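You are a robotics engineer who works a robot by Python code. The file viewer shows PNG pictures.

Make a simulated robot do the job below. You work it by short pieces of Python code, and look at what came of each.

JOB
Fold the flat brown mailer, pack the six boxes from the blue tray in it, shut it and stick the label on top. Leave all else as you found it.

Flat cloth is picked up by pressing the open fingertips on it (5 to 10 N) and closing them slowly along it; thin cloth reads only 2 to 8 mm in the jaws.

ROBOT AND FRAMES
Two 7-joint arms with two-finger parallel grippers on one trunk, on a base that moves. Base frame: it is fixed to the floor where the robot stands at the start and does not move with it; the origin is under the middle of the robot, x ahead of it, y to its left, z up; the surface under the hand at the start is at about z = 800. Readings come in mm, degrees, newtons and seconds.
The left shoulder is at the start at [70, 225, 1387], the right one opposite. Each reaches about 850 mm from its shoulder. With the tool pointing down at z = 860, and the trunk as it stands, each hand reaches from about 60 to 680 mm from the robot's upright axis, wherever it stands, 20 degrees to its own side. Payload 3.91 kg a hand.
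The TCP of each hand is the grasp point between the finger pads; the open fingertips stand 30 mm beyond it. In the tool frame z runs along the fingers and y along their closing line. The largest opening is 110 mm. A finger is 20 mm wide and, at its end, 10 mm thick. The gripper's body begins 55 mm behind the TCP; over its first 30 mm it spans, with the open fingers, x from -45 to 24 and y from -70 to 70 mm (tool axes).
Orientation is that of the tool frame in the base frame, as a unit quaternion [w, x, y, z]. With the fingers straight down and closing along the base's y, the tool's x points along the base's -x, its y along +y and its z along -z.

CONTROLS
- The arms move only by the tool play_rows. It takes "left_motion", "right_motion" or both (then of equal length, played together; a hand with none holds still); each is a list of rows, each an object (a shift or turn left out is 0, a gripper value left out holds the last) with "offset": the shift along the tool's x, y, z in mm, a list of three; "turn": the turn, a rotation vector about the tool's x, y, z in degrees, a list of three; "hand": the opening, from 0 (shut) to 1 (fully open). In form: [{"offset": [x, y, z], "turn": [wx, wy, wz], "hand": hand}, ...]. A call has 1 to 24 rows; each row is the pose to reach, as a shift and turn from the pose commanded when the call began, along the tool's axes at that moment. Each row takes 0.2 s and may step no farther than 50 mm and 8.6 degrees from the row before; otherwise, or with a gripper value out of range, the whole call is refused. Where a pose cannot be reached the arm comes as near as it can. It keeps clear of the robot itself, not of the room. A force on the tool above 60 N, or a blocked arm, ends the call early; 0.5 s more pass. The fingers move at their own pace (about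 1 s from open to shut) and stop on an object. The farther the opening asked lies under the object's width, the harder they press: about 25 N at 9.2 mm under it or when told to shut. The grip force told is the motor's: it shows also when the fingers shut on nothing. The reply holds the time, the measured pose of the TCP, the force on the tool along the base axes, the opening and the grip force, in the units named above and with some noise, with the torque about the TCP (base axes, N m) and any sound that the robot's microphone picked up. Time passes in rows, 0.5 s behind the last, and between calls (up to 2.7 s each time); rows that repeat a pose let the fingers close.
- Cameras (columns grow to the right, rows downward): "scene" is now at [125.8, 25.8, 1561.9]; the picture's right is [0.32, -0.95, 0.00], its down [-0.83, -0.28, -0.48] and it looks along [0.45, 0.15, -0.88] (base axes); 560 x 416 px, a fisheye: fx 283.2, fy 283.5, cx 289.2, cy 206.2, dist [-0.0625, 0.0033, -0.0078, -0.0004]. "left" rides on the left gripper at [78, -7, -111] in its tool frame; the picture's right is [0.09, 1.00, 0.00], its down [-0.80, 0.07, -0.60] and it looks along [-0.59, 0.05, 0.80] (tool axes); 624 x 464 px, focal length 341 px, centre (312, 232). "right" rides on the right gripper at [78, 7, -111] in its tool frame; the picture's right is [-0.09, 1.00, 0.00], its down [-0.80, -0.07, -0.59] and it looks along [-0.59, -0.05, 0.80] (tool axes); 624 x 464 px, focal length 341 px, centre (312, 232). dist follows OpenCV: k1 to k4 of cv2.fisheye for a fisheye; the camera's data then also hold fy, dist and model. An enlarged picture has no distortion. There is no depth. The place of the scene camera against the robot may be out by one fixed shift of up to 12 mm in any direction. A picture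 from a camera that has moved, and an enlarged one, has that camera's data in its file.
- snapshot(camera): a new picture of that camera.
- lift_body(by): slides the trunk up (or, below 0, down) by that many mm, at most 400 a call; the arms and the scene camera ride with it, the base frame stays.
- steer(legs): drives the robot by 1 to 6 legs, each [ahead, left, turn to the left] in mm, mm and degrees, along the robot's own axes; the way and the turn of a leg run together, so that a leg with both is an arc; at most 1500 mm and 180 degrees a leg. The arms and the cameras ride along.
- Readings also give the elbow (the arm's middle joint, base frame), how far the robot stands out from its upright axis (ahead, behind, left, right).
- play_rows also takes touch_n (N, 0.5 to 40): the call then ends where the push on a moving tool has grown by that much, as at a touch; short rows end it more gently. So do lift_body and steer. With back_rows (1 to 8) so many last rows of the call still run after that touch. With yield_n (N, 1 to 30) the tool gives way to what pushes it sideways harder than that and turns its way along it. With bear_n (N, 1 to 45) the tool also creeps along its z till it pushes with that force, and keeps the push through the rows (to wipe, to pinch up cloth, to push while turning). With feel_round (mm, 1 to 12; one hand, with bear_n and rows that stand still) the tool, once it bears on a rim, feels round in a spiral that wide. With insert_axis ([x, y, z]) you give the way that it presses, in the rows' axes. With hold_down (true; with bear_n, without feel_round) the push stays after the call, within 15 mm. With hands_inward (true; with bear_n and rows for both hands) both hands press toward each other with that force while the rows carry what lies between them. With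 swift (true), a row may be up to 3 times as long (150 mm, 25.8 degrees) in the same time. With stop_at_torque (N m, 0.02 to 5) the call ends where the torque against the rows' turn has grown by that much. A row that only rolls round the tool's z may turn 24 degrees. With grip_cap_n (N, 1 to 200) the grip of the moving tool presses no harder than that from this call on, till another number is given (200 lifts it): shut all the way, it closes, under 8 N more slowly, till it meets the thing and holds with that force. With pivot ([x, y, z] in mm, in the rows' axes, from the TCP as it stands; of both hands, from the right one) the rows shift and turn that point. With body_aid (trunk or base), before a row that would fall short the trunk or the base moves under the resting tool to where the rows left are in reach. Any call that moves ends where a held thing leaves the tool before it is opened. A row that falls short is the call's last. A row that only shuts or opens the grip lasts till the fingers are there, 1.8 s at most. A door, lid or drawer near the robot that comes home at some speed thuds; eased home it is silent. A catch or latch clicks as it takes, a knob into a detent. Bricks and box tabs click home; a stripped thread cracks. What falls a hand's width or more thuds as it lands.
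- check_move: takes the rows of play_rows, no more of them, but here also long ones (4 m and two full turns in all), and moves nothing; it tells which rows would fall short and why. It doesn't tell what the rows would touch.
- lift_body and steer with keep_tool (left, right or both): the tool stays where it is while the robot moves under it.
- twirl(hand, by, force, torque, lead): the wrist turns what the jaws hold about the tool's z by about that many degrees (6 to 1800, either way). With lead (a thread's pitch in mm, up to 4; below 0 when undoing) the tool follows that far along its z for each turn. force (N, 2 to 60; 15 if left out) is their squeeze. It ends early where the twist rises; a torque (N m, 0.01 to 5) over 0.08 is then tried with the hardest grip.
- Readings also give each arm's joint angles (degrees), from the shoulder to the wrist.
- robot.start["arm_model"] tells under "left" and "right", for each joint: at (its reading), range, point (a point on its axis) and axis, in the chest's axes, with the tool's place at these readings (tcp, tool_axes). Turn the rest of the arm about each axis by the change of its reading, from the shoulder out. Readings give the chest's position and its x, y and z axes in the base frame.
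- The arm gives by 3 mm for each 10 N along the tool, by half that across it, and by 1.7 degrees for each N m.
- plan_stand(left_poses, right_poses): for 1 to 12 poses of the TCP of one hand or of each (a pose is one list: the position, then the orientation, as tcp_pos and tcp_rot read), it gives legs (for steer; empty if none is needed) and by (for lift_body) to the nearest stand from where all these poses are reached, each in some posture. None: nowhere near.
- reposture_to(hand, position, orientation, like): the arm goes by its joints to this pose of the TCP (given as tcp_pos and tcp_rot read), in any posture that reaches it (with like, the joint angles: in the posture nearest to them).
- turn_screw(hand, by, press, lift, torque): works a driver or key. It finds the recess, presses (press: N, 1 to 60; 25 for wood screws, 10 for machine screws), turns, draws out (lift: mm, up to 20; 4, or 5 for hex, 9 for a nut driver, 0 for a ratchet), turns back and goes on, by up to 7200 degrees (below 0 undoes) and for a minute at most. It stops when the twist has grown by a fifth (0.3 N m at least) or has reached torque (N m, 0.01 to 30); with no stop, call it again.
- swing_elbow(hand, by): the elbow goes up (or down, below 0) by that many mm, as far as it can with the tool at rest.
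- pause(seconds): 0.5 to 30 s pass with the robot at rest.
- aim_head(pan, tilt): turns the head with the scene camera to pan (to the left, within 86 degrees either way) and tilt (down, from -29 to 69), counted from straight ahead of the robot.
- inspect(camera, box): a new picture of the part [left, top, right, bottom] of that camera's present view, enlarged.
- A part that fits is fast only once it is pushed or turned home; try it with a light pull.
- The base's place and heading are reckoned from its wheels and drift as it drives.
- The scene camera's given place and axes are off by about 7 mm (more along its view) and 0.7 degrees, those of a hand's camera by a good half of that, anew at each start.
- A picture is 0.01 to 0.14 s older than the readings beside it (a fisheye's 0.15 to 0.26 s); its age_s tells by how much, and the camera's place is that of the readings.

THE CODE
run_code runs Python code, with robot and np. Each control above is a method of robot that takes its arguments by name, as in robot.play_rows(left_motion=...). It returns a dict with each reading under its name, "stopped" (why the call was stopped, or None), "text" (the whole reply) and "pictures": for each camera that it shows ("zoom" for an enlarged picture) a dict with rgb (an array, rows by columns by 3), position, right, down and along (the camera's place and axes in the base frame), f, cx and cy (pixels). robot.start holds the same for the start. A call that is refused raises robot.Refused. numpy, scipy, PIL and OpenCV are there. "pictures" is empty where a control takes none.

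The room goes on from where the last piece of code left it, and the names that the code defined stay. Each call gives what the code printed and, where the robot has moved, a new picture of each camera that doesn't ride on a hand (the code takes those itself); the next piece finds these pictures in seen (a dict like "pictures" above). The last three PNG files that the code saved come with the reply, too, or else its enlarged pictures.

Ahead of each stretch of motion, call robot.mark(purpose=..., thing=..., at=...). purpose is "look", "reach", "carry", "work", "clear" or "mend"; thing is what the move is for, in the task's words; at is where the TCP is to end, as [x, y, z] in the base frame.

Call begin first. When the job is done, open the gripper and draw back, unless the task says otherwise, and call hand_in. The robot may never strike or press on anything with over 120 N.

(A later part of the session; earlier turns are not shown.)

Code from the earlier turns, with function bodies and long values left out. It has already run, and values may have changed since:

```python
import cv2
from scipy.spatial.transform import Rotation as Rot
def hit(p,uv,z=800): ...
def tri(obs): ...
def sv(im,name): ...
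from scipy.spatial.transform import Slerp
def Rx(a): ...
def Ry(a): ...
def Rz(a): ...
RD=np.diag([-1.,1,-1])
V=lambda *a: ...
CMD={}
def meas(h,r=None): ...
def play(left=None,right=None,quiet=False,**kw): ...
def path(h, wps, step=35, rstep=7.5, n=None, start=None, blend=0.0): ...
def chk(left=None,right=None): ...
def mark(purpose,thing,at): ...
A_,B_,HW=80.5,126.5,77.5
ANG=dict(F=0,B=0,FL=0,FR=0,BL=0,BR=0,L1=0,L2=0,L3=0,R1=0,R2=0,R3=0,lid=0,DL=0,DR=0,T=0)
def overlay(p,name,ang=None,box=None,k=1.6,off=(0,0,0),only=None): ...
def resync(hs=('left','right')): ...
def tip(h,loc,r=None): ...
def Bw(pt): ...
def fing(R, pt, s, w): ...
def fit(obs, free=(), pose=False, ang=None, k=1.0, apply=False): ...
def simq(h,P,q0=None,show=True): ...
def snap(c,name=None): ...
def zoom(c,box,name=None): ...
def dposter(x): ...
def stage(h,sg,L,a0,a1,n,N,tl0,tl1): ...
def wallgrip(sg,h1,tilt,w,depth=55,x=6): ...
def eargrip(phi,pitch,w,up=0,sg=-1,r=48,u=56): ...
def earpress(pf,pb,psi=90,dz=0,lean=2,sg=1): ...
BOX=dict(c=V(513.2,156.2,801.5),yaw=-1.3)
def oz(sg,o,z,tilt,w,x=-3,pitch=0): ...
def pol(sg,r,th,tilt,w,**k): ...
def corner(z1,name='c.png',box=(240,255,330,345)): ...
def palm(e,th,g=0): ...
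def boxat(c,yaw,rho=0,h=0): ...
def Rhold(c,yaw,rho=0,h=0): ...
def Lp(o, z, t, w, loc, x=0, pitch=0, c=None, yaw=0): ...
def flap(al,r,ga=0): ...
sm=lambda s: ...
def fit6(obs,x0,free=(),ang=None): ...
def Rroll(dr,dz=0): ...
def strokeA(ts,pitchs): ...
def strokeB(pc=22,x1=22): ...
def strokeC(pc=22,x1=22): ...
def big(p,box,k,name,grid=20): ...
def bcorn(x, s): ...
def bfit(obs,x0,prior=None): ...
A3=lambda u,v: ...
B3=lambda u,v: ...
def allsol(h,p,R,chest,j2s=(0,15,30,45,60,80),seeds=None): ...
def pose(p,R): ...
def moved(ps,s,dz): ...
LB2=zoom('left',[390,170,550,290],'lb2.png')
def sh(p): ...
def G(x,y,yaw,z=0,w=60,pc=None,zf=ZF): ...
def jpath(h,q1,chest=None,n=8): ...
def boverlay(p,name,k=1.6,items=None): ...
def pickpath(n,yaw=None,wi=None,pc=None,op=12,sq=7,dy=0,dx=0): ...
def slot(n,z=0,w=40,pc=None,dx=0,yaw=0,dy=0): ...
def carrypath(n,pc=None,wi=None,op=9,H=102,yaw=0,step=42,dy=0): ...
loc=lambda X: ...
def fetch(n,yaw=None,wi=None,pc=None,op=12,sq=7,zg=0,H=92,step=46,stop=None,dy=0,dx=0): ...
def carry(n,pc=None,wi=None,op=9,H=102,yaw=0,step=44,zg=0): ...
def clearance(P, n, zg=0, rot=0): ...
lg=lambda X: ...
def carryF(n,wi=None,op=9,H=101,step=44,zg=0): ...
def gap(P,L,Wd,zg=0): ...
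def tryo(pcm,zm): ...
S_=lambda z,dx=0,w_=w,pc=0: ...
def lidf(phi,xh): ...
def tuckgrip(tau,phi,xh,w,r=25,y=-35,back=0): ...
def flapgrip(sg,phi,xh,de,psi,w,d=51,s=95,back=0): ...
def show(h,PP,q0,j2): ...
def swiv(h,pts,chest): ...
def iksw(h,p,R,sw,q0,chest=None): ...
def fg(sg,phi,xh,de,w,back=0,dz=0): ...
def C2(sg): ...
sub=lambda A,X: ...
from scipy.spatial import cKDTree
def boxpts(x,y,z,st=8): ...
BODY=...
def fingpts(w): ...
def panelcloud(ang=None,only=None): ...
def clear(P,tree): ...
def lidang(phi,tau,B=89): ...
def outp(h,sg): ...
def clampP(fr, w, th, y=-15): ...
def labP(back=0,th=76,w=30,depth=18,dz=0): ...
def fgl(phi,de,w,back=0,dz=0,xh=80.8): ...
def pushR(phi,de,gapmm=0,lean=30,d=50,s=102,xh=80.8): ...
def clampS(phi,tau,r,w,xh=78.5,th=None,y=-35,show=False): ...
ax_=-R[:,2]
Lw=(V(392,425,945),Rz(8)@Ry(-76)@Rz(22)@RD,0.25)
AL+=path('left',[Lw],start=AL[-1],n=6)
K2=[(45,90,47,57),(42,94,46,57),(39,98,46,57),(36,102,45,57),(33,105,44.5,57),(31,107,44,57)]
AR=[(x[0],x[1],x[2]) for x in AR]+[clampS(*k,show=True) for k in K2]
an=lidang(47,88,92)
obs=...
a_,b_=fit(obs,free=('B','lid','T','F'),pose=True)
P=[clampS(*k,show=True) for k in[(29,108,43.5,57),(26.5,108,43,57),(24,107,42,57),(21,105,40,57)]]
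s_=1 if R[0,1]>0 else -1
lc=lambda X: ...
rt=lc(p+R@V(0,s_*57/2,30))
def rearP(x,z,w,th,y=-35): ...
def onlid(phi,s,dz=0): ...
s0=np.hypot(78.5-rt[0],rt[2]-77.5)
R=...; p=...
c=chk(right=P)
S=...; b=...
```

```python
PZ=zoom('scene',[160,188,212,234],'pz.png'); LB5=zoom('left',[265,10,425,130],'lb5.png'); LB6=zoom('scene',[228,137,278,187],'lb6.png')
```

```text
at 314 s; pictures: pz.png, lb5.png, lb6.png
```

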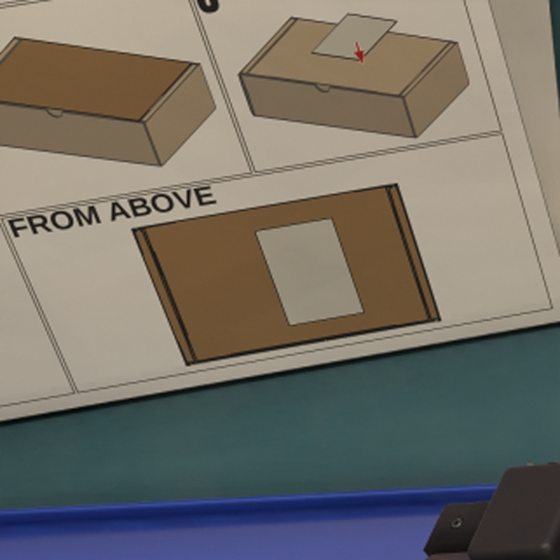

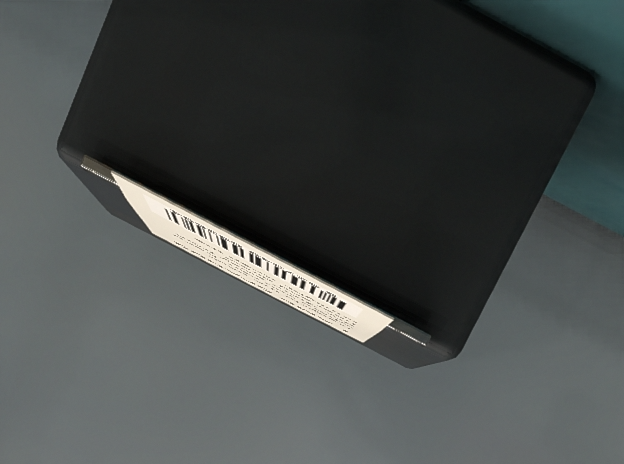

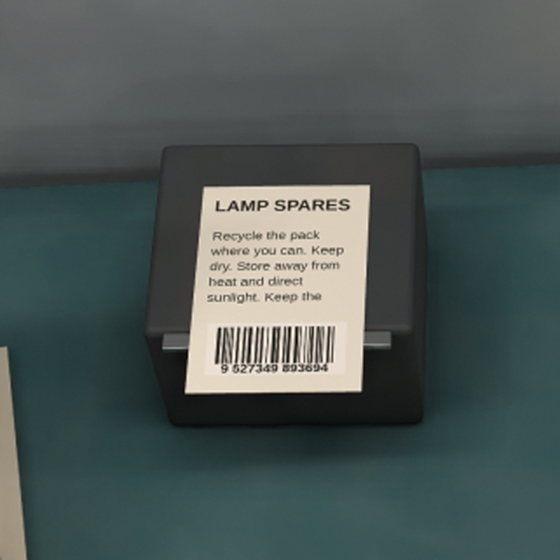

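```python
Hm=cv2.getPerspectiveTransform(np.float32([(133,229),(398,184),(440,320),(188,365)]),np.float32([(82,130),(82,-130),(-82,-130),(-82,130)]))
print(cv2.perspectiveTransform(np.float32([[(256,231),(331,218),(364,311),(290,326)]]),Hm))
c0_=tri([(LB2,(498,223)),(sh(LB6),(185,392)),(LB5,(394,320))]); c1_=tri([(LB2,(153,254)),(sh(LB6),(361,391)),(LB5,(110,171))])
c2_=tri([(LB2,(407,406)),(sh(LB6),(203,186)),(LB5,(363,342))]); c3_=tri([(sh(LB6),(370,184)),(LB5,(151,232))])
for c in(c0_,c1_,c2_,c3_): print(c)
pl0=tri([(LB2,(526,258)),(sh(LB6),(163,347)),(LB5,(431,338))]); pl1=tri([(sh(LB6),(391,346)),(LB5,(84,157))]); print(pl0,pl1)
Ln=(c0_[0]+c1_[0])/2; Lf=(c2_[0]+c3_[0])/2; LY=np.degrees(np.arctan2(*(Lf-Ln)[1::-1])); print(Ln,Lf,LY,np.linalg.norm(Lf-Ln),np.degrees(np.arctan2(*(c0_[0]-c1_[0])[1::-1]))-90)
print('plate',Rz(-LY)@(pl0[0]-Ln),Rz(-LY)@(pl1[0]-Ln),'dispenser top front',Rz(-LY)@(hit(sh(LB6),(280,332),872)-Ln))
```

```text
[[[ 57.   18. ]
  [ 57.2 -56.4]
  [-55.3 -58.1]
  [-57.5  18.4]]]
(array([590.4, 503.2, 874.9]), [array([2.9, 6.1]), array([-1.9,  1.2]), array([-2. , -6.9])])
(array([614.9, 432. , 875.7]), [array([2.5, 6. ]), array([-1.8,  0.9]), array([-2.5, -7.6])])
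(array([696.4, 540.7, 875.5]), [array([0.3, 5. ]), array([-1.6,  1.3]), array([ 0.1, -4.2])])
(array([721.3, 469.4, 877.4]), [array([-2. , -0.5]), array([-2.2, -2. ])])
(array([610.3, 522.9, 872.3]), [array([0.9, 7. ]), array([-2.3,  1.8]), array([-0.8, -6.3])]) (array([642.5, 429.5, 874.5]), [array([-2.8, -0.8]), array([-3.7, -3.5])])
[602.6 467.6 875.3] [708.8 505.1 876.4] 19.426635444298608 112.61654466533658 18.957480799809346
plate [25.6 49.6 -3. ] [ 24.9 -49.2  -0.8] dispenser top front [34.3 -1.5 -3.3]
at 314 s; pictures: none, as the robot has not moved
```

```python
BOX.update(b_); ANG.update(lidang(0,90,91)); ANG.update(DL=90,DR=90); trC=panelcloud()
Ln=V(603.3,467.8,874.3); LY=19.3; HY=3.0; DEP=17
def labP(back=0,th=83,w=26,dz=0):
    R=Rz(HY)@Ry(-th)@Rz(90)@RD; pt=Ln+Rz(LY)@V(DEP,0,0)+V(0,0,dz)
    return (pt-R@V(0,0,30+back),R,w/110)
def placeP(h=14,th=80,w=0,back=0,dx=0):
    R=Rz(BOX['yaw']+HY-LY)@Ry(-th)@Rz(90)@RD; pt=Bw((0.5-56+DEP+dx,-19.5,79+h))
    return (pt-R@V(0,0,30+back),R,w/110)
pre=labP(42)
AL=path('left',[(pre[0]+V(-55,-6,28),Rz(4)@Ry(-80)@Rz(78)@RD,pre[2]),pre],blend=0.6,rstep=8)
p,R,g=CMD['right']; Rwait=(V(505,95,985),Rz(2)@Ry(-6)@Rx(12)@Rz(90)@RD,0.0)
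AR=[(p+V(0,0,6),R,g),(p+V(0,0,16),R,g)]; AR+=path('right',[(p+V(20,-8,50),R,0.45),Rwait],start=AR[-1],n=len(AL)-2,blend=0.5)
print(len(AL),clear(AL,trC),[int(min(dposter(x) for x in (p+BODY@R.T)[::7])) for p,R,g in AL[-3:]+[labP()]],'low',min((p+BODY@R.T)[:,2].min() for p,R,g in AL+[labP()]))
chk(left=AL,right=AR)
v=labP(); pull=(v[0]+Rz(LY)@V(-100,0,30),v[1],0)
seq=AL[1::2]+[AL[-1],v,pull,placeP(70,82),placeP(),placeP(back=40)]
chk(left=seq); simq('left',seq); print(clear(seq[-5:],trC))
```

```text
9 [(99, 110), (84, 115), (72, 121), (63, 126), (58, 132), (57, 138), (58, 143), (57, 144), (57, 144)] [84, 68, 53, 35] low 815.180663574545
every row is in reach
every row is in reach
1 [420. 436. 936.] [-17.  39. -49.  88.  57.  -0.  80.] 0.0 [  34.  557. 1201.]
2 [448. 447. 926.] [-15.  36. -45.  83.  51.   3.  96.] 0.0 [  42.  548. 1193.]
3 [477. 457. 917.] [-12.  33. -41.  77.  46.   8. 112.] 0.0 [  53.  534. 1182.]
4 [518. 466. 898.] [ -6.  26. -36.  64.  39.  16. 126.] 0.0 [  82.  504. 1164.]
5 [548. 470. 883.] [  1.  21. -33.  52.  36.  23. 132.] 0.0 [ 114.  477. 1153.]
6 [590. 472. 878.] [  9.  17. -32.  40.  33.  27. 132.] 0.0 [ 157.  456. 1154.]
7 [495. 439. 908.] [-11.  25. -34.  70.  41.  18. 128.] 0.0 [  58.  496. 1162.]
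8 [413. 170. 955.] [-15.  15. -55.  84.  43.  14. 105.] 0.0 [  31.  441. 1150.]
9 [413. 170. 900.] [-12.   9. -53.  71.  42.  19. 109.] 0.0 [  42.  414. 1143.]
10 [375. 180. 907.] [-17.  13. -54.  76.  44.  20. 108.] 0.0 [  17.  431. 1151.]
[(57, 145), (32, 116), (44, 55), (37, 0), (75, 11)]
at 314 s; pictures: scene
```

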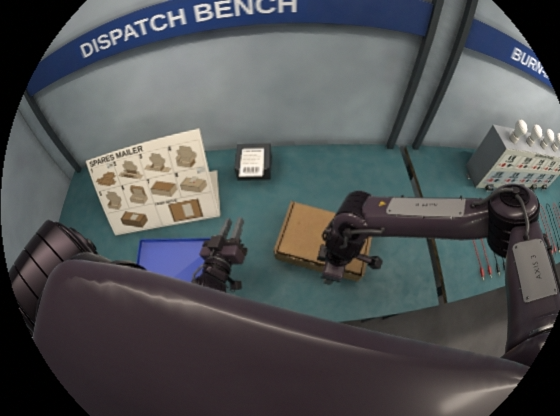

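```python
mark('reach','label',AL[-1][0]); r=play(left=AL,right=AR)
a=snap('left','l.png'); za=zoom('left',[210,60,410,210],'za.png'); S=zoom('scene',[260,190,380,310],'z.png')
```

```text
t=317.5 stopped=None
 l p=[547.9 469.9 882.9] dp=[-0.1  0.2 -0.2] dR=[0.  0.2 0. ] F=[-0.4, 0.5, 0.0] T=[0.0, 0.04, -0.02] w=25.9 g=0.1 q=[0, 22, -34, 54, 38, 22, 133] el=[110, 483, 1155]
 r p=[504.4  95.1 984.6] dp=[-0.6  0.1 -0.4] dR=[-0.3  0.1  0.2] F=[-0.4, -0.7, 0.2] T=[-0.01, -0.01, 0.02] w=0.0 g=19.7 q=[83, 25, -119, 90, -45, -6, 60] el=[372, -183, 1393]
  > left joints allow a turn about the tool's z of: [360.0, -130.0]
  > right joints allow a turn about the tool's z of: [130.0, -250.0]
at 317 s; pictures: scene, l.png, za.png, z.png
```

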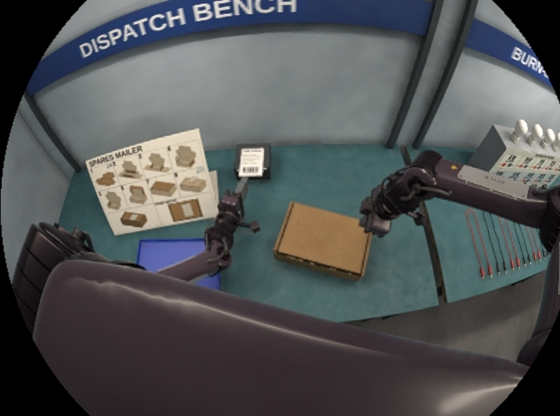

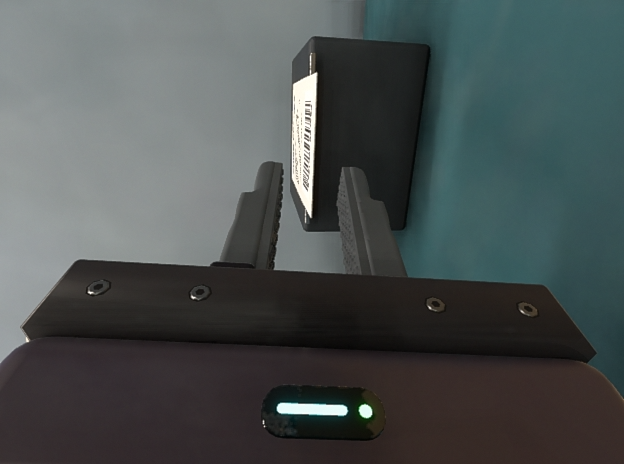

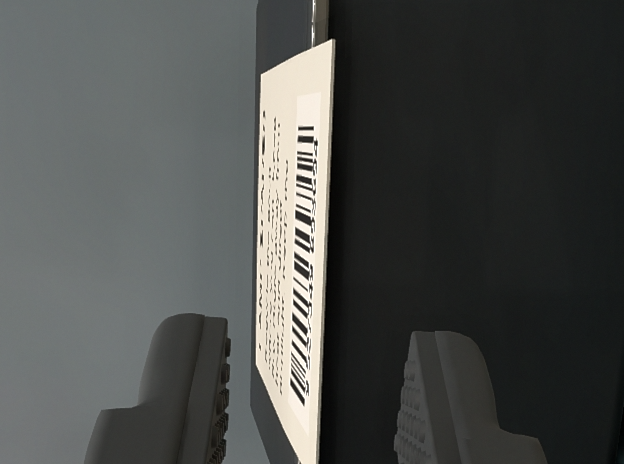

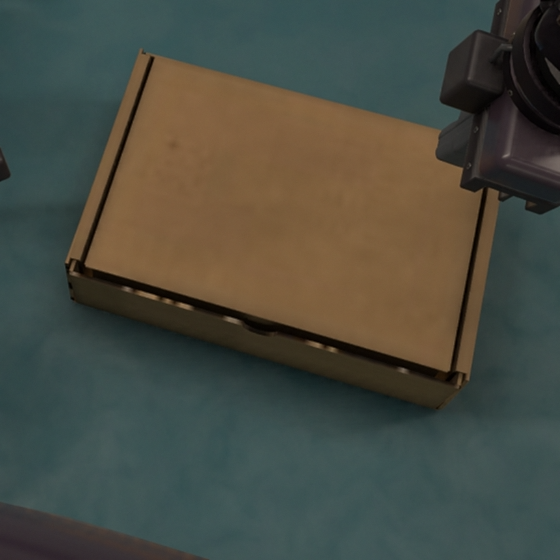

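```python
S0=S
e1=tri([(za,(335,40)),(sh(LB6),(361,391))]); e0=tri([(a,(311,218)),(sh(LB6),(185,392))]); f1=tri([(za,(261,75)),(sh(LB6),(370,184))]); print(e0,e1,f1)
Ln=(e0[0]+e1[0])/2; Ln[2]-=0.3; print(Ln)
P=[labP(b_k,w=w) for b_k,w in[(28,24),(12,22),(2,18),(0,10),(0,0)]]
c=chk(left=P)
if 'every row' in c['text'] and np.linalg.norm(Ln-V(603.3,467.8,874.3))<4:
    mark('reach','label',P[-1][0]); r=play(left=P,grip_cap_n=200)
    a=snap('left','l.png'); za=zoom('left',[210,0,450,180],'za.png'); z=zoom('scene',[228,137,278,187],'z.png')
```

```text
(array([591.5, 502.7, 874.6]), [array([0. , 0.3]), array([ 0.3, -0.1])]) (array([615.9, 432.3, 875. ]), [array([ 0.9, -3.7]), array([-1.4, -0.2])]) (array([722.3, 469.4, 876.1]), [array([ 0.3, -1.8]), array([-1.1, -0.2])])
[603.7 467.5 874.5]
every row is in reach
t=319.1 stopped=None
 l p=[590.1 472.7 881.1] dp=[0.1 1.1 2.9] dR=[-0.3 -0.5  0.3] F=[-1.1, -0.2, 5.3] T=[-0.11, -0.28, 0.06] w=0.2 g=23.0 q=[8, 18, -33, 43, 34, 26, 133] el=[152, 462, 1153]
 r p=[504.1  94.7 984.5] dp=[-0.9 -0.3 -0.5] dR=[-0.3  0.1  0.2] F=[0.8, 0.3, 0.2] T=[-0.03, 0.03, 0.01] w=0.0 g=19.8 q=[83, 25, -119, 90, -45, -6, 60] el=[372, -183, 1393]
  > left joints allow a turn about the tool's z of: [360.0, -190.0]
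at 319 s; pictures: scene, l.png, za.png, z.png
```

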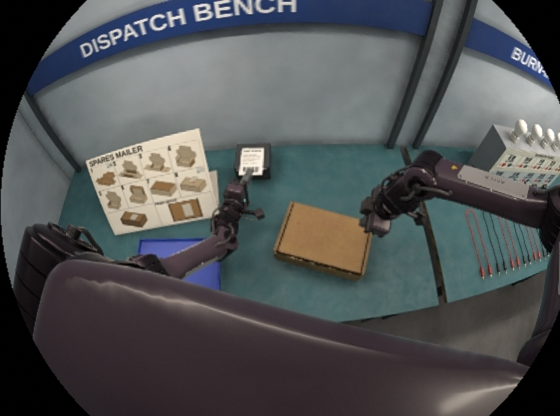

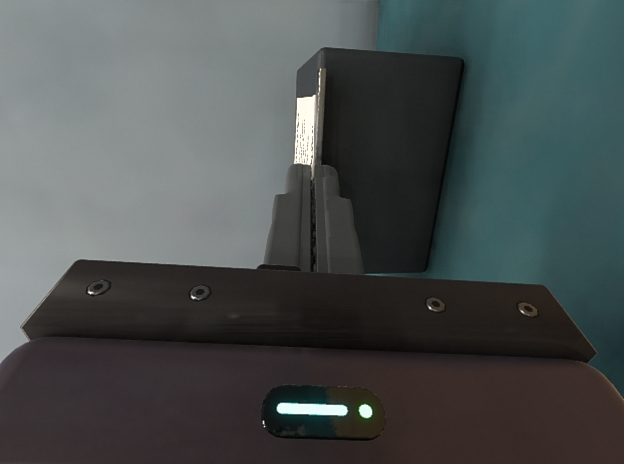

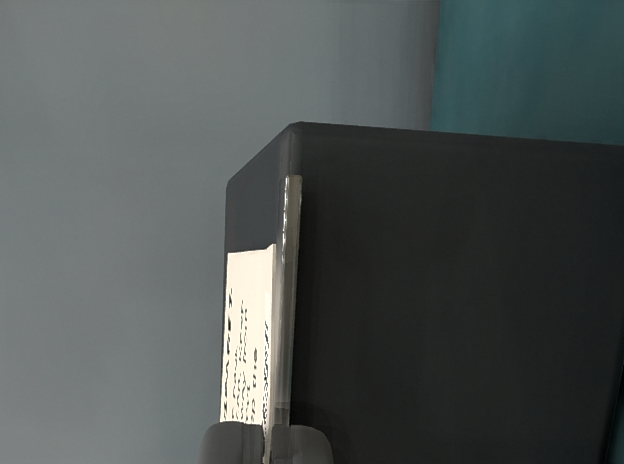

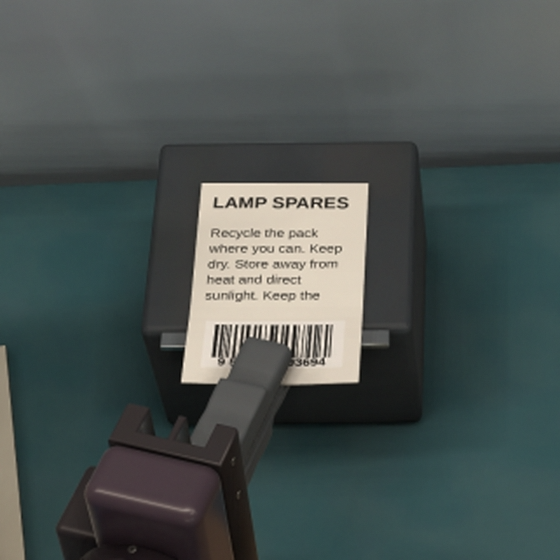

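```python
p,R,g=CMD['left']; u=Rz(LY)@V(-1,0,0)
P=[(p+u*k+V(0,0,z),R,0) for k,z in[(3,4),(9,8),(19,12),(33,17)]]
mark('carry','label',P[-1][0]); r=play(left=P)
a=snap('left','l.png'); z=zoom('scene',[222,137,282,197],'z.png')
```

```text
t=320.3 stopped=None
 l p=[558.2 459.9 895.3] dp=[-0.7 -0.8  0.1] dR=[-0.   0.2  0.1] F=[0.0, -0.1, -0.7] T=[-0.02, 0.01, -0.01] w=0.2 g=23.8 q=[0, 23, -36, 57, 38, 18, 133] el=[114, 485, 1153]
 r p=[504.3  94.9 984.4] dp=[-0.7 -0.1 -0.6] dR=[-0.1 -0.  -0. ] F=[-0.5, 0.0, -0.2] T=[-0.02, 0.0, 0.02] w=0.0 g=19.6 q=[83, 25, -119, 90, -45, -6, 60] el=[372, -183, 1393]
  > left joints allow a turn about the tool's z of: [360.0, -110.0]
at 320 s; pictures: scene, l.png, z.png
```

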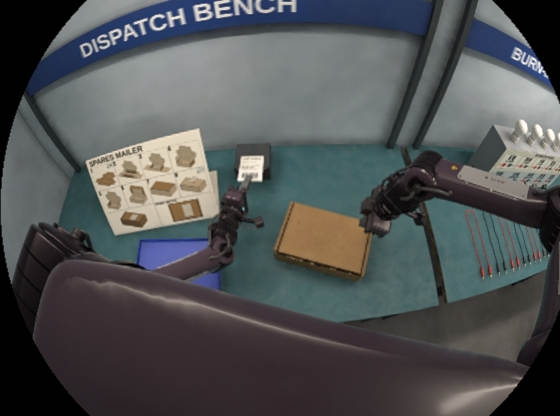

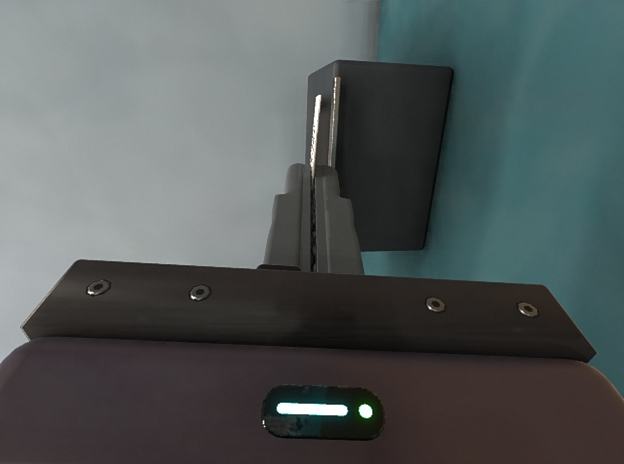

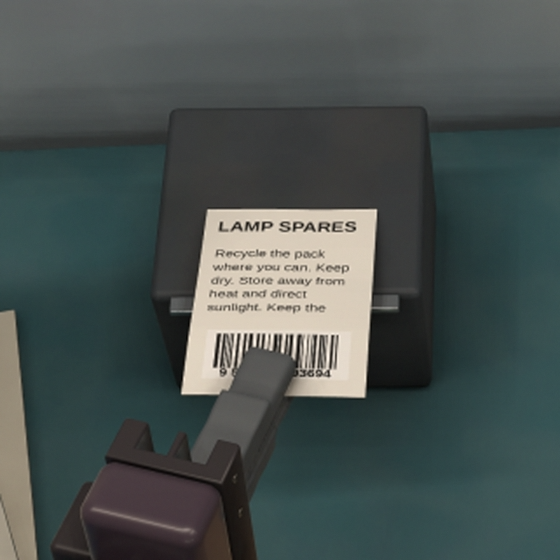

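```python
def placeP(h=14,inc=9,w=0,back=0,dx=0,dy=0,dyaw=0):
    R=Rz(BOX['yaw']+dyaw)@Ry(inc)@Rz(HY-LY)@Ry(-90)@Rz(90)@RD; pt=Bw((0.5-56+DEP+dx,-19.5+dy,79+h))
    return (pt-R@V(0,0,30+back),R,w/110)
hov=placeP(42,7)
p,R,g=CMD['left']
AL=path('left',[(p+V(-45,-18,35),R,0),(V(440,345,955),Slerp([0,1],Rot.from_matrix([R,hov[1]]))(0.45).as_matrix(),0),(hov[0]+V(-6,35,16),hov[1],0),hov],blend=0.6,step=34)
def pressR(x,y,h,lean=0,pitch=0):
    R=Rz(BOX['yaw'])@Ry(-pitch)@Rx(lean)@Rz(90)@RD; return (Bw((x,y,79+h))-R@V(0,0,30),R,0.0)
AR=path('right',[pressR(38,-45,70,4)],n=len(AL))
print(len(AL),clear(AL,trC)); Lc=cKDTree(hov[0]+np.vstack([BODY,fingpts(0)])@hov[1].T); print('hand gap',Lc.query(AR[-1][0]+np.vstack([BODY,fingpts(0)])@AR[-1][1].T)[0].min())
c=chk(left=AL,right=AR)
if 'every row' in c['text'] and min(x[0] for x in clear(AL,trC))>15:
    mark('carry','label',AL[-1][0]); r=play(left=AL,right=AR)
    a=snap('left','l.png'); b=snap('right','r.png'); S=zoom('scene',[260,190,380,310],'z.png')
```

```text
11 [(44, 128), (45, 117), (45, 97), (54, 78), (39, 64), (25, 54), (26, 50), (33, 48), (40, 45), (43, 39), (39, 26)]
hand gap 69.66788330782917
every row is in reach
t=322.9 stopped=None
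 l p=[414.1 169.9 926.8] dp=[ 0.9 -0.3  0.8] dR=[ 0.2 -0.1 -0.1] F=[0.4, 0.0, 0.6] T=[0.01, -0.01, -0.04] w=0.2 g=23.9 q=[-13, 12, -55, 76, 44, 19, 110] el=[37, 426, 1145]
 r p=[518.9 136.1 980.3] dp=[-0.5 -1.5 -0.1] dR=[0.2 0.3 0.2] F=[0.3, 0.1, -0.1] T=[0.01, 0.01, 0.02] w=0.0 g=19.3 q=[82, 9, -117, 72, -57, 3, 64] el=[391, -98, 1387]
  > left joints allow a turn about the tool's z of: [310.0, -90.0]
  > right joints allow a turn about the tool's z of: [130.0, -250.0]
at 323 s; pictures: scene, l.png, r.png, z.png
```

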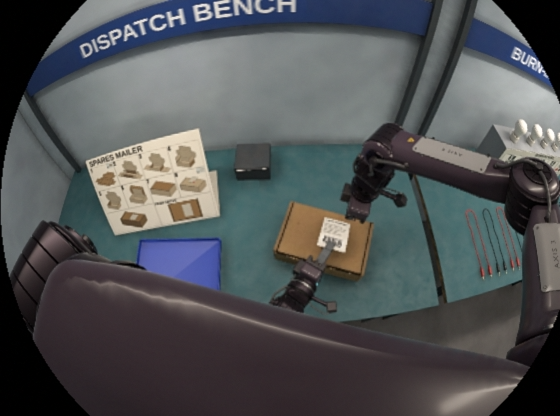

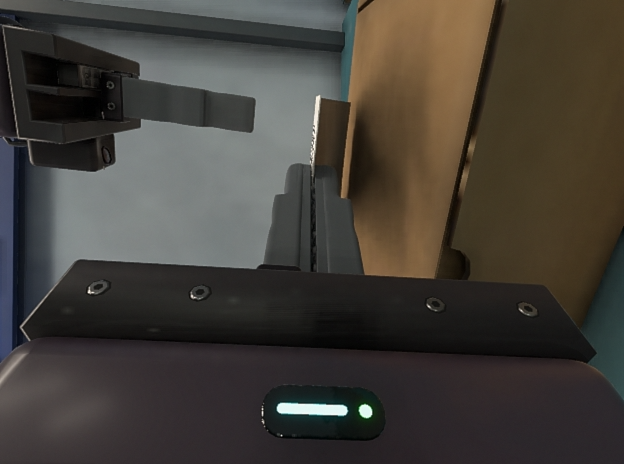

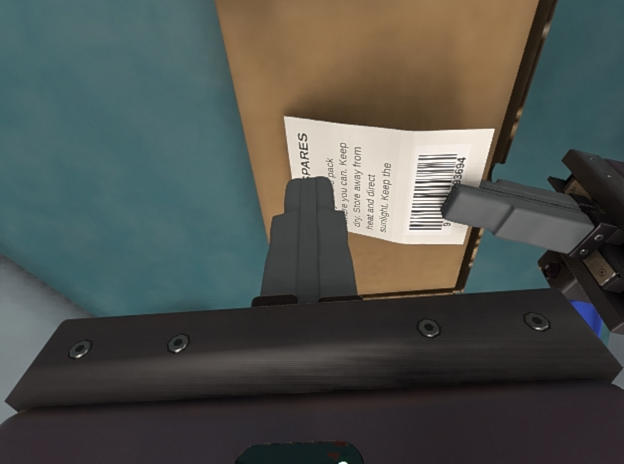

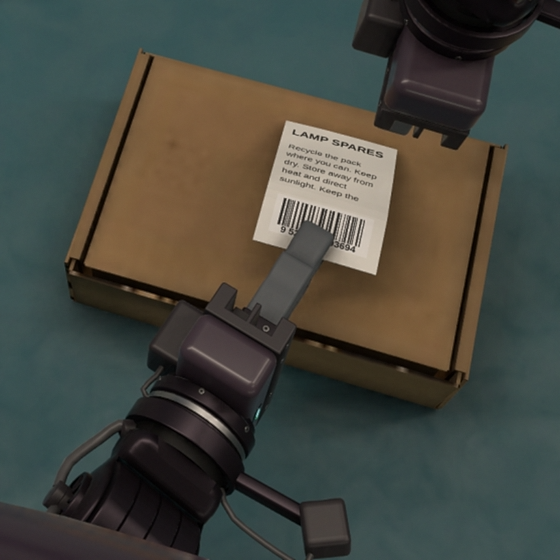

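```python
lc=lambda X: Rz(-BOX['yaw'])@(X-BOX['c'])
for nm,o in[('far right',[(sh(S),(396,149)),(b,(284,116)),(a,(349,102))]),('near right',[(sh(S),(376,275)),(b,(494,128)),(a,(317,96))]),('near left',[(sh(S),(253,240)),(b,(464,244))]),('far left',[(sh(S),(286,121)),(a,(347,198))])]:
    X,res=tri(o); print(nm,np.round(lc(X),1),res)
print('lid corners',[np.round(lc(hit(sh(S),uv,880.5)),1) for uv in[(156,56),(85,265),(449,370),(490,146)]])
print('wall corners',[np.round(lc(hit(sh(S),uv,881.5)),1) for uv in[(140,49),(66,262),(470,380),(508,145)]])
```

```text
far right [ 51.9 -58.2  85.2] [array([2.5, 2.1]), array([-1.4,  2.5]), array([0.3, 1.1])]
near right [-51.6 -58.2 123.7] [array([1.7, 0.4]), array([-0.6,  3.8]), array([ 2.2, -1.5])]
near left [-52.4  17.3 122.8] [array([1.1, 2.1]), array([-1.7,  1.6])]
far left [57.8 14.5 76.3] [array([ 5.9, -0.3]), array([0.4, 5. ])]
lid corners [array([ 77.9, 116.6,  79. ]), array([-81.6, 116.7,  79. ]), array([ -80.7, -116.2,   79. ]), array([  76.6, -116.6,   79. ])]
wall corners [array([ 79.4, 128.8,  80. ]), array([-83.5, 128.7,  80. ]), array([ -83.4, -129.2,   80. ]), array([  80.3, -127.8,   80. ])]
at 323 s; pictures: none, as the robot has not moved
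```

```python
AL=[placeP(h,inc,dx=dx) for h,inc,dx in[(37,7,1.5),(32,7,0),(26,7.5,-2.5),(20,8,-4.3),(15.5,9,-5.3),(15,9,-5.4)]]
AR=[pressR(36,y,h) for y,h in[(-38,62),(-30,50),(-24,36),(-21,22),(-20,10),(-20,3)]]
c=chk(left=AL,right=AR)
if 'every row' in c['text']:
    mark('carry','label',AL[-1][0]); r=play(left=AL,right=AR)
    mark('work','label',pressR(36,-20,0)[0]); p,R,g=CMD['right']
    r=play(right=[(p+V(0,0,-2),R,None),(p+V(0,0,-4),R,None)]+[(p+V(0,0,-4),R,None)]*3,bear_n=7,hold_down=True)
    print('R tip',lc(tip('right',(0,0,30))))
    a=snap('left','l.png'); b=snap('right','r.png'); S=zoom('scene',[260,190,380,310],'z.png')
```

```text
every row is in reach
t=324.5 stopped=None
 l p=[407.7 170.7 900.1] dp=[-0.2  0.7  0.1] dR=[-0.1  0.2 -0.2] F=[0.4, 0.4, -0.5] T=[0.03, -0.01, 0.01] w=0.2 g=24.0 q=[-13, 10, -54, 70, 43, 21, 112] el=[38, 413, 1143]
 r p=[515.1 163.5 914. ] dp=[-1.4 -1.2  0.5] dR=[-0.2  0.2  0.2] F=[0.2, 0.0, 0.9] T=[0.0, -0.01, -0.03] w=0.0 g=19.8 q=[74, -4, -123, 54, -55, 4, 62] el=[378, -32, 1345]
  > left joints allow a turn about the tool's z of: [320.0, -90.0]
  > right joints allow a turn about the tool's z of: [210.0, -250.0]
t=325.8 stopped=None
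 l p=[408.1 170.5 900.1] dp=[0.2 0.5 0.1] dR=[-0.1  0.2 -0.2] F=[0.4, -0.8, -0.8] T=[0.02, -0.01, 0.01] w=0.2 g=23.8 q=[-13, 9, -54, 70, 43, 21, 112] el=[40, 414, 1144]
 r p=[515.  163.8 910.5] dp=[-1.5 -0.9  1. ] dR=[-0.1  0.1  0.2] F=[-1.1, -0.7, 4.6] T=[0.01, 0.01, -0.05] w=0.0 g=19.2 q=[73, -4, -123, 53, -54, 4, 62] el=[378, -29, 1340]
  > left_mean force: [1.51, 0.0, -0.46]
  > right_mean force: [-1.56, -0.21, 8.34]
  > right joints allow a turn about the tool's z of: [210.0, -250.0]
R tip [ 34.4 -20.8  79. ]
at 326 s; pictures: scene, l.png, r.png, z.png
```

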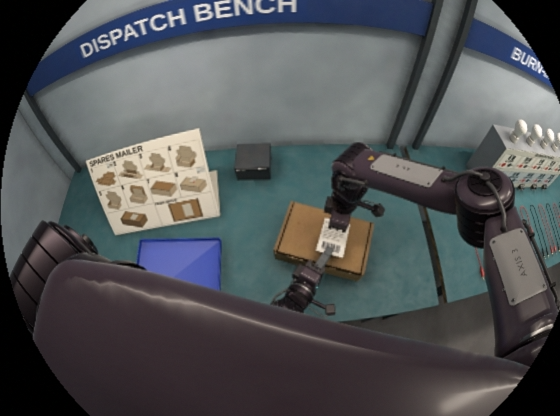

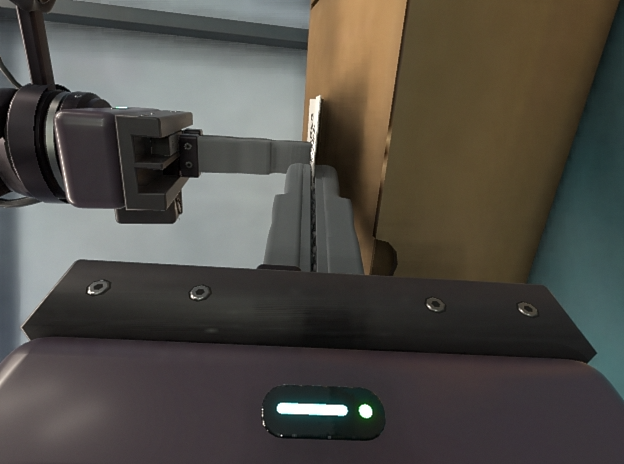

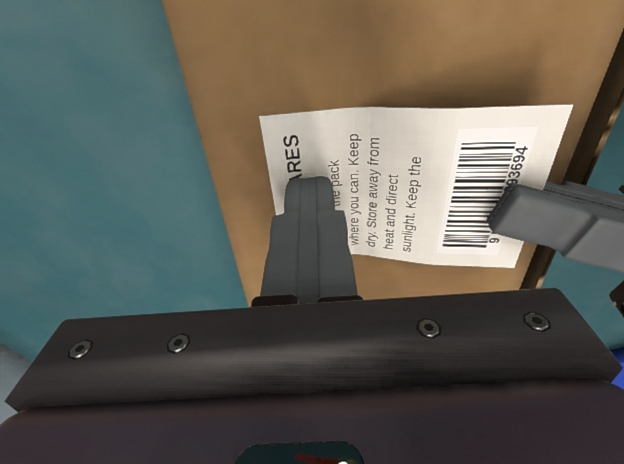

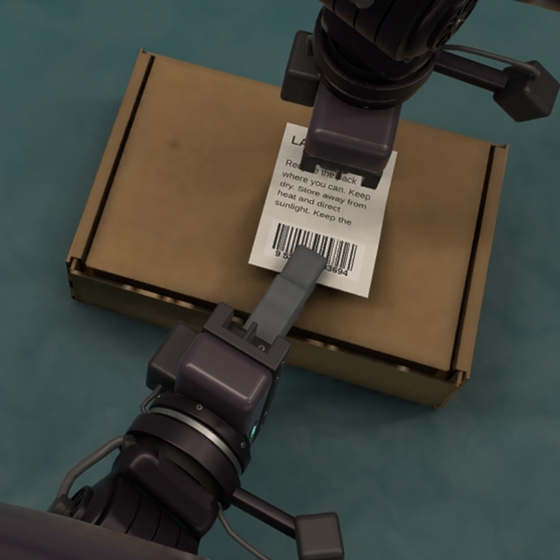

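```python
p,R,g=CMD['left']; u=-(Rz(BOX['yaw']-8)@V(1,0,0))
AL=[(p+V(0,0,5),R,12/110)]+[(p+u*k+V(0,0,z),R,w/110) for k,z,w in[(6,6,14),(18,6,14),(32,8,16)]]
AL+=path('left',[(p+V(-55,45,30),Rz(3)@R,0.4),(V(345,330,975),Rz(0)@Ry(-66)@Rz(70)@RD,0.6)],start=AL[-1],blend=0.6)
print(clear(AL,trC)); c=chk(left=AL)
if 'every row' in c['text']:
    mark('clear','label',AL[-1][0]); r=play(left=AL)
    b=snap('right','r.png'); S=zoom('scene',[260,190,380,310],'z.png')
```

```text
[(43, 0), (49, 0), (60, 3), (74, 4), (89, 12), (101, 23), (109, 32), (115, 40), (126, 47), (139, 62)]
every row is in reach
t=328.4 stopped=None
 l p=[343.8 331.8 977.2] dp=[-1.2  1.8  2.2] dR=[-0.1 -0.  -0. ] F=[0.6, 0.3, -0.1] T=[-0.03, 0.02, 0.0] w=65.9 g=0.1 q=[-30, 38, -52, 111, 56, -7, 91] el=[-18, 556, 1220]
 r p=[515.  164.  910.5] dp=[-0.2  0.1  1.4] dR=[-0.1  0.1  0.2] F=[-3.0, -0.8, 8.0] T=[-0.02, 0.03, 0.02] w=0.0 g=19.3 q=[73, -5, -123, 52, -54, 4, 62] el=[376, -28, 1338]
  > left joints allow a turn about the tool's z of: [270.0, -110.0]
at 328 s; pictures: scene, r.png, z.png
```

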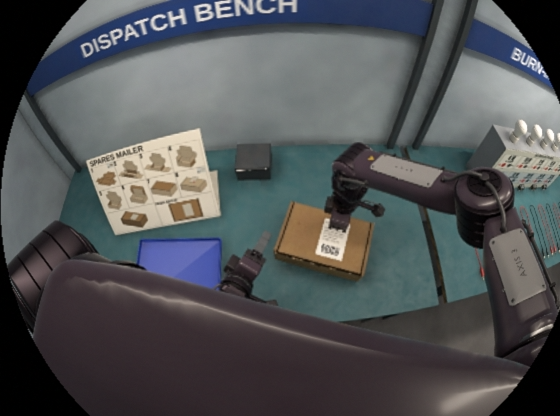

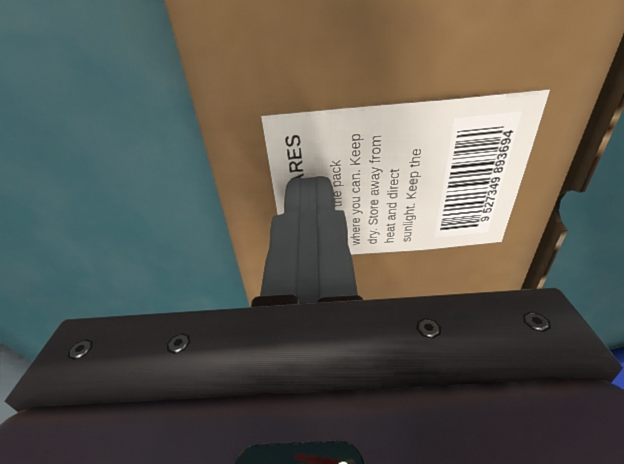

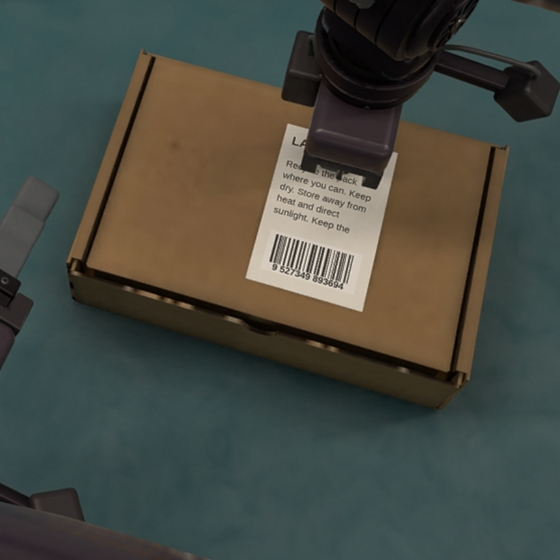

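```python
resync(['right']); p,R,g=CMD['right']; Rb=Rz(BOX['yaw'])
P=[(p+Rb@V(dx,dy,0),R,None) for dx,dy in[(0,0),(1,4),(2,9),(3,14)]]
mark('work','label',P[-1][0]); r=play(right=P,bear_n=7,hold_down=True)
print('R tip',lc(tip('right',(0,0,30)))); S1=zoom('scene',[260,190,380,310],'z.png')
d=np.abs(np.asarray(S1['rgb']).astype(int)-np.asarray(S['rgb']).astype(int)).max(2); sv(np.dstack([np.clip(d*3,0,255).astype(np.uint8)]*3),'d.png')
```

```text
t=329.6 stopped=None
 l p=[344.3 331.6 977. ] dp=[-0.7  1.6  2. ] dR=[-0.2 -0.1  0. ] F=[-0.5, 0.0, 0.2] T=[0.01, -0.01, -0.01] w=65.9 g=0.0 q=[-30, 38, -52, 111, 56, -7, 91] el=[-18, 552, 1220]
 r p=[519.1 173.8 910.2] dp=[ 1.6 -4.3 -0.3] dR=[-0.6 -0.1 -0.1] F=[-1.3, -5.0, 5.6] T=[-0.14, -0.01, -0.06] w=0.0 g=19.8 q=[72, -7, -123, 49, -56, 5, 62] el=[369, -14, 1337]
  > right joints allow a turn about the tool's z of: [200.0, -250.0]
R tip [ 38.9 -11.2  78.7]
at 330 s; pictures: scene, z.png, d.png
```

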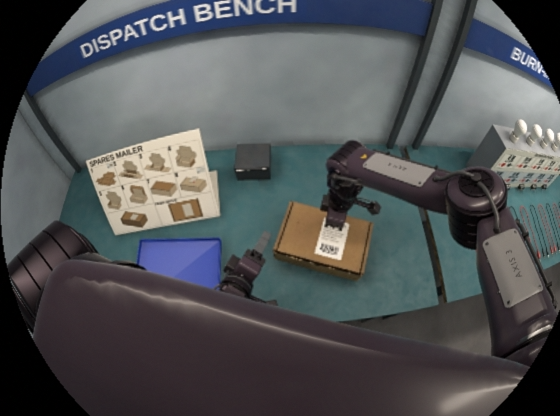

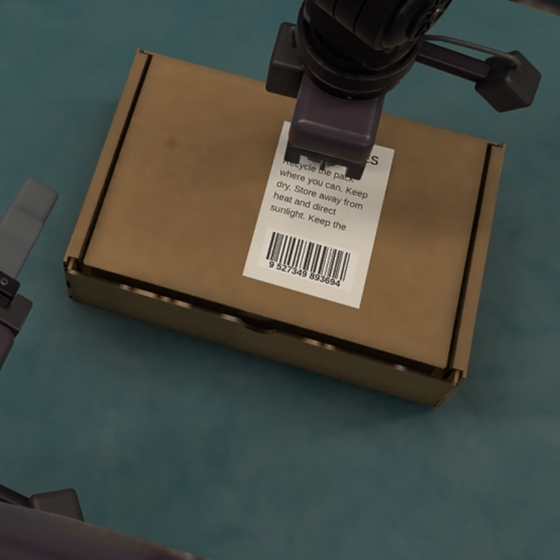

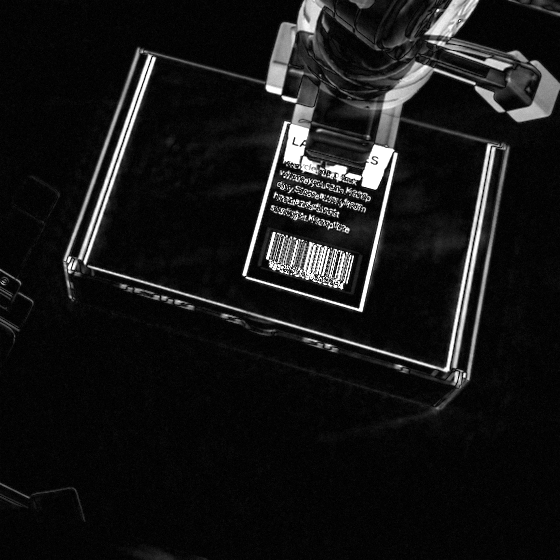

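```python
BOX['c']=BOX['c']+V(1,2,0)
pm,Rm=meas('right'); CMD['right'][0]=pm+V(-0.5,3,-2.8)
P=[pressR(36,-14,5),pressR(18,-18,9),pressR(1,-20,5),pressR(-1,-20,-2),pressR(-1,-20,-7),pressR(-1,-20,-7),pressR(-1,-20,-7),pressR(-2,-20,2),pressR(-20,-20,7),pressR(-37,-20,2),pressR(-39,-20,-4),pressR(-39,-20,-8.5),pressR(-39,-20,-8.5),pressR(-39,-20,-8.5)]
c=chk(right=P)
mark('work','label',P[-1][0]); r=play(right=P)
print('R tip',lc(tip('right',(0,0,30)))); S=zoom('scene',[260,190,380,310],'z.png'); b=snap('right','r.png')
```

```text
every row is in reach
t=332.6 stopped=None
 l p=[346.5 331.2 976.9] dp=[1.5 1.2 1.9] dR=[-0.1 -0.   0.1] F=[0.1, 0.0, -0.8] T=[0.02, 0.0, -0.01] w=65.9 g=0.1 q=[-30, 38, -52, 111, 56, -7, 91] el=[-15, 554, 1218]
 r p=[441.6 164.8 908.4] dp=[-1.   0.6  6.4] dR=[-0.1 -0.1  0.1] F=[-1.2, -0.6, 14.2] T=[-0.02, -0.01, 0.02] w=0.0 g=19.4 q=[73, 2, -122, 72, -55, -7, 71] el=[380, -59, 1340]
  > left_mean force: [0.23, -0.18, 0.34]
  > right_mean force: [-1.23, -1.18, 12.35]
  > right joints allow a turn about the tool's z of: [250.0, -260.0]
R tip [-39.9 -19.4  76.9]
at 333 s; pictures: scene, z.png, r.png
```

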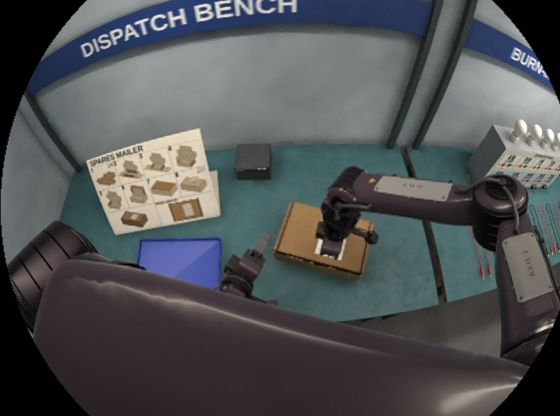

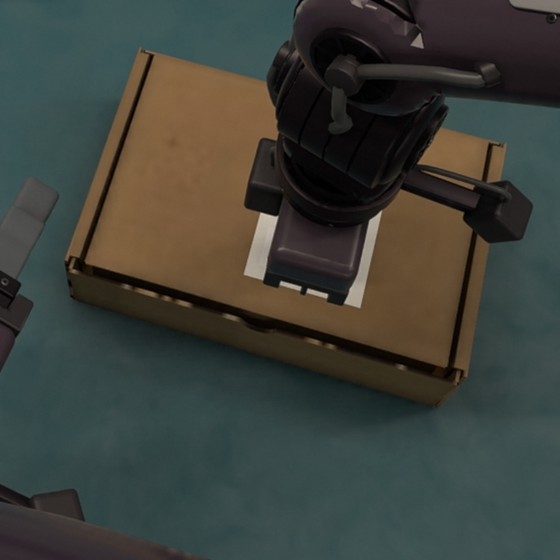

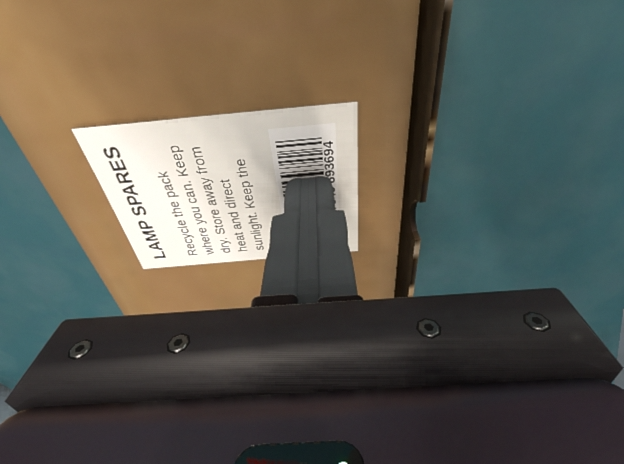

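```python
p,R,g=CMD['right']
P=[(p+V(0,0,8),R,0),(p+V(0,0,24),R,0)]
P+=path('right',[(p+V(-4,-25,75),R,0.4),(V(405,-40,1010),Rz(2)@Ry(-8)@Rx(14)@Rz(90)@RD,0.8)],start=P[-1],blend=0.6)
c=chk(right=P)
mark('clear','label',P[-1][0]); r=play(right=P)
S=zoom('scene',[265,185,385,305],'z.png'); b=snap('right','r.png'); a=snap('left','l.png')
```

```text
every row is in reach
t=334.9 stopped=None
 l p=[346.6 330.4 976.6] dp=[1.6 0.4 1.6] dR=[-0.1 -0.   0.1] F=[0.6, 0.0, -0.6] T=[0.01, -0.03, 0.02] w=65.9 g=0.0 q=[-30, 38, -52, 111, 56, -8, 91] el=[-15, 554, 1218]
 r p=[ 407.   -39.5 1013.1] dp=[2.  0.5 3.1] dR=[0.3 0.3 0.3] F=[0.2, -0.3, -0.3] T=[-0.02, 0.03, 0.01] w=88.1 g=0.0 q=[86, 61, -122, 117, -42, -13, 44] el=[258, -325, 1416]
  > right joints allow a turn about the tool's z of: [130.0, -220.0]
at 335 s; pictures: scene, z.png, r.png, l.png
```

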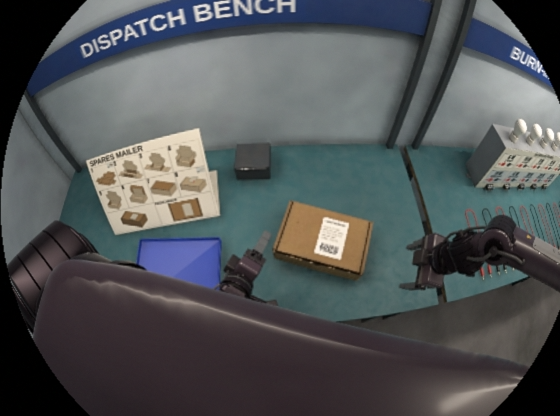

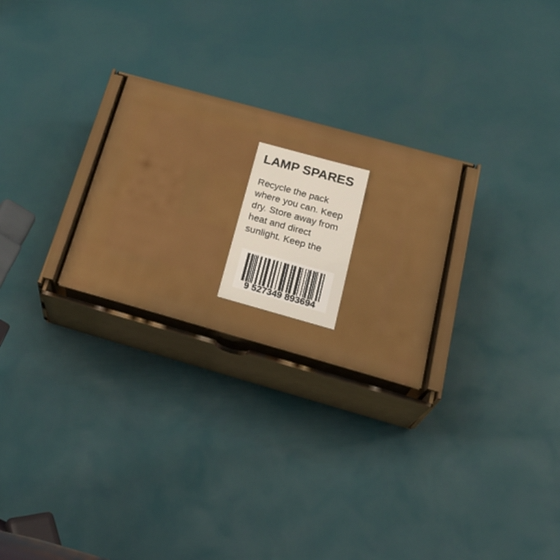

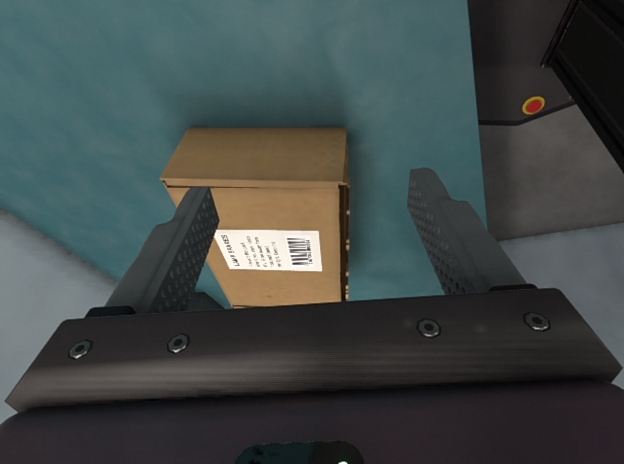

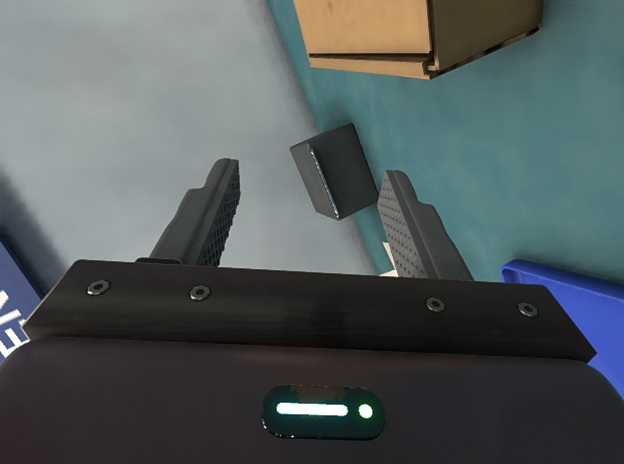

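```python
zl=zoom('left',[385,20,485,95],'zl.png'); zr=zoom('right',[305,155,385,215],'zr.png'); zs=zoom('scene',[262,222,312,272],'zs.png')
```

```text
at 335 s; pictures: zl.png, zr.png, zs.png
```

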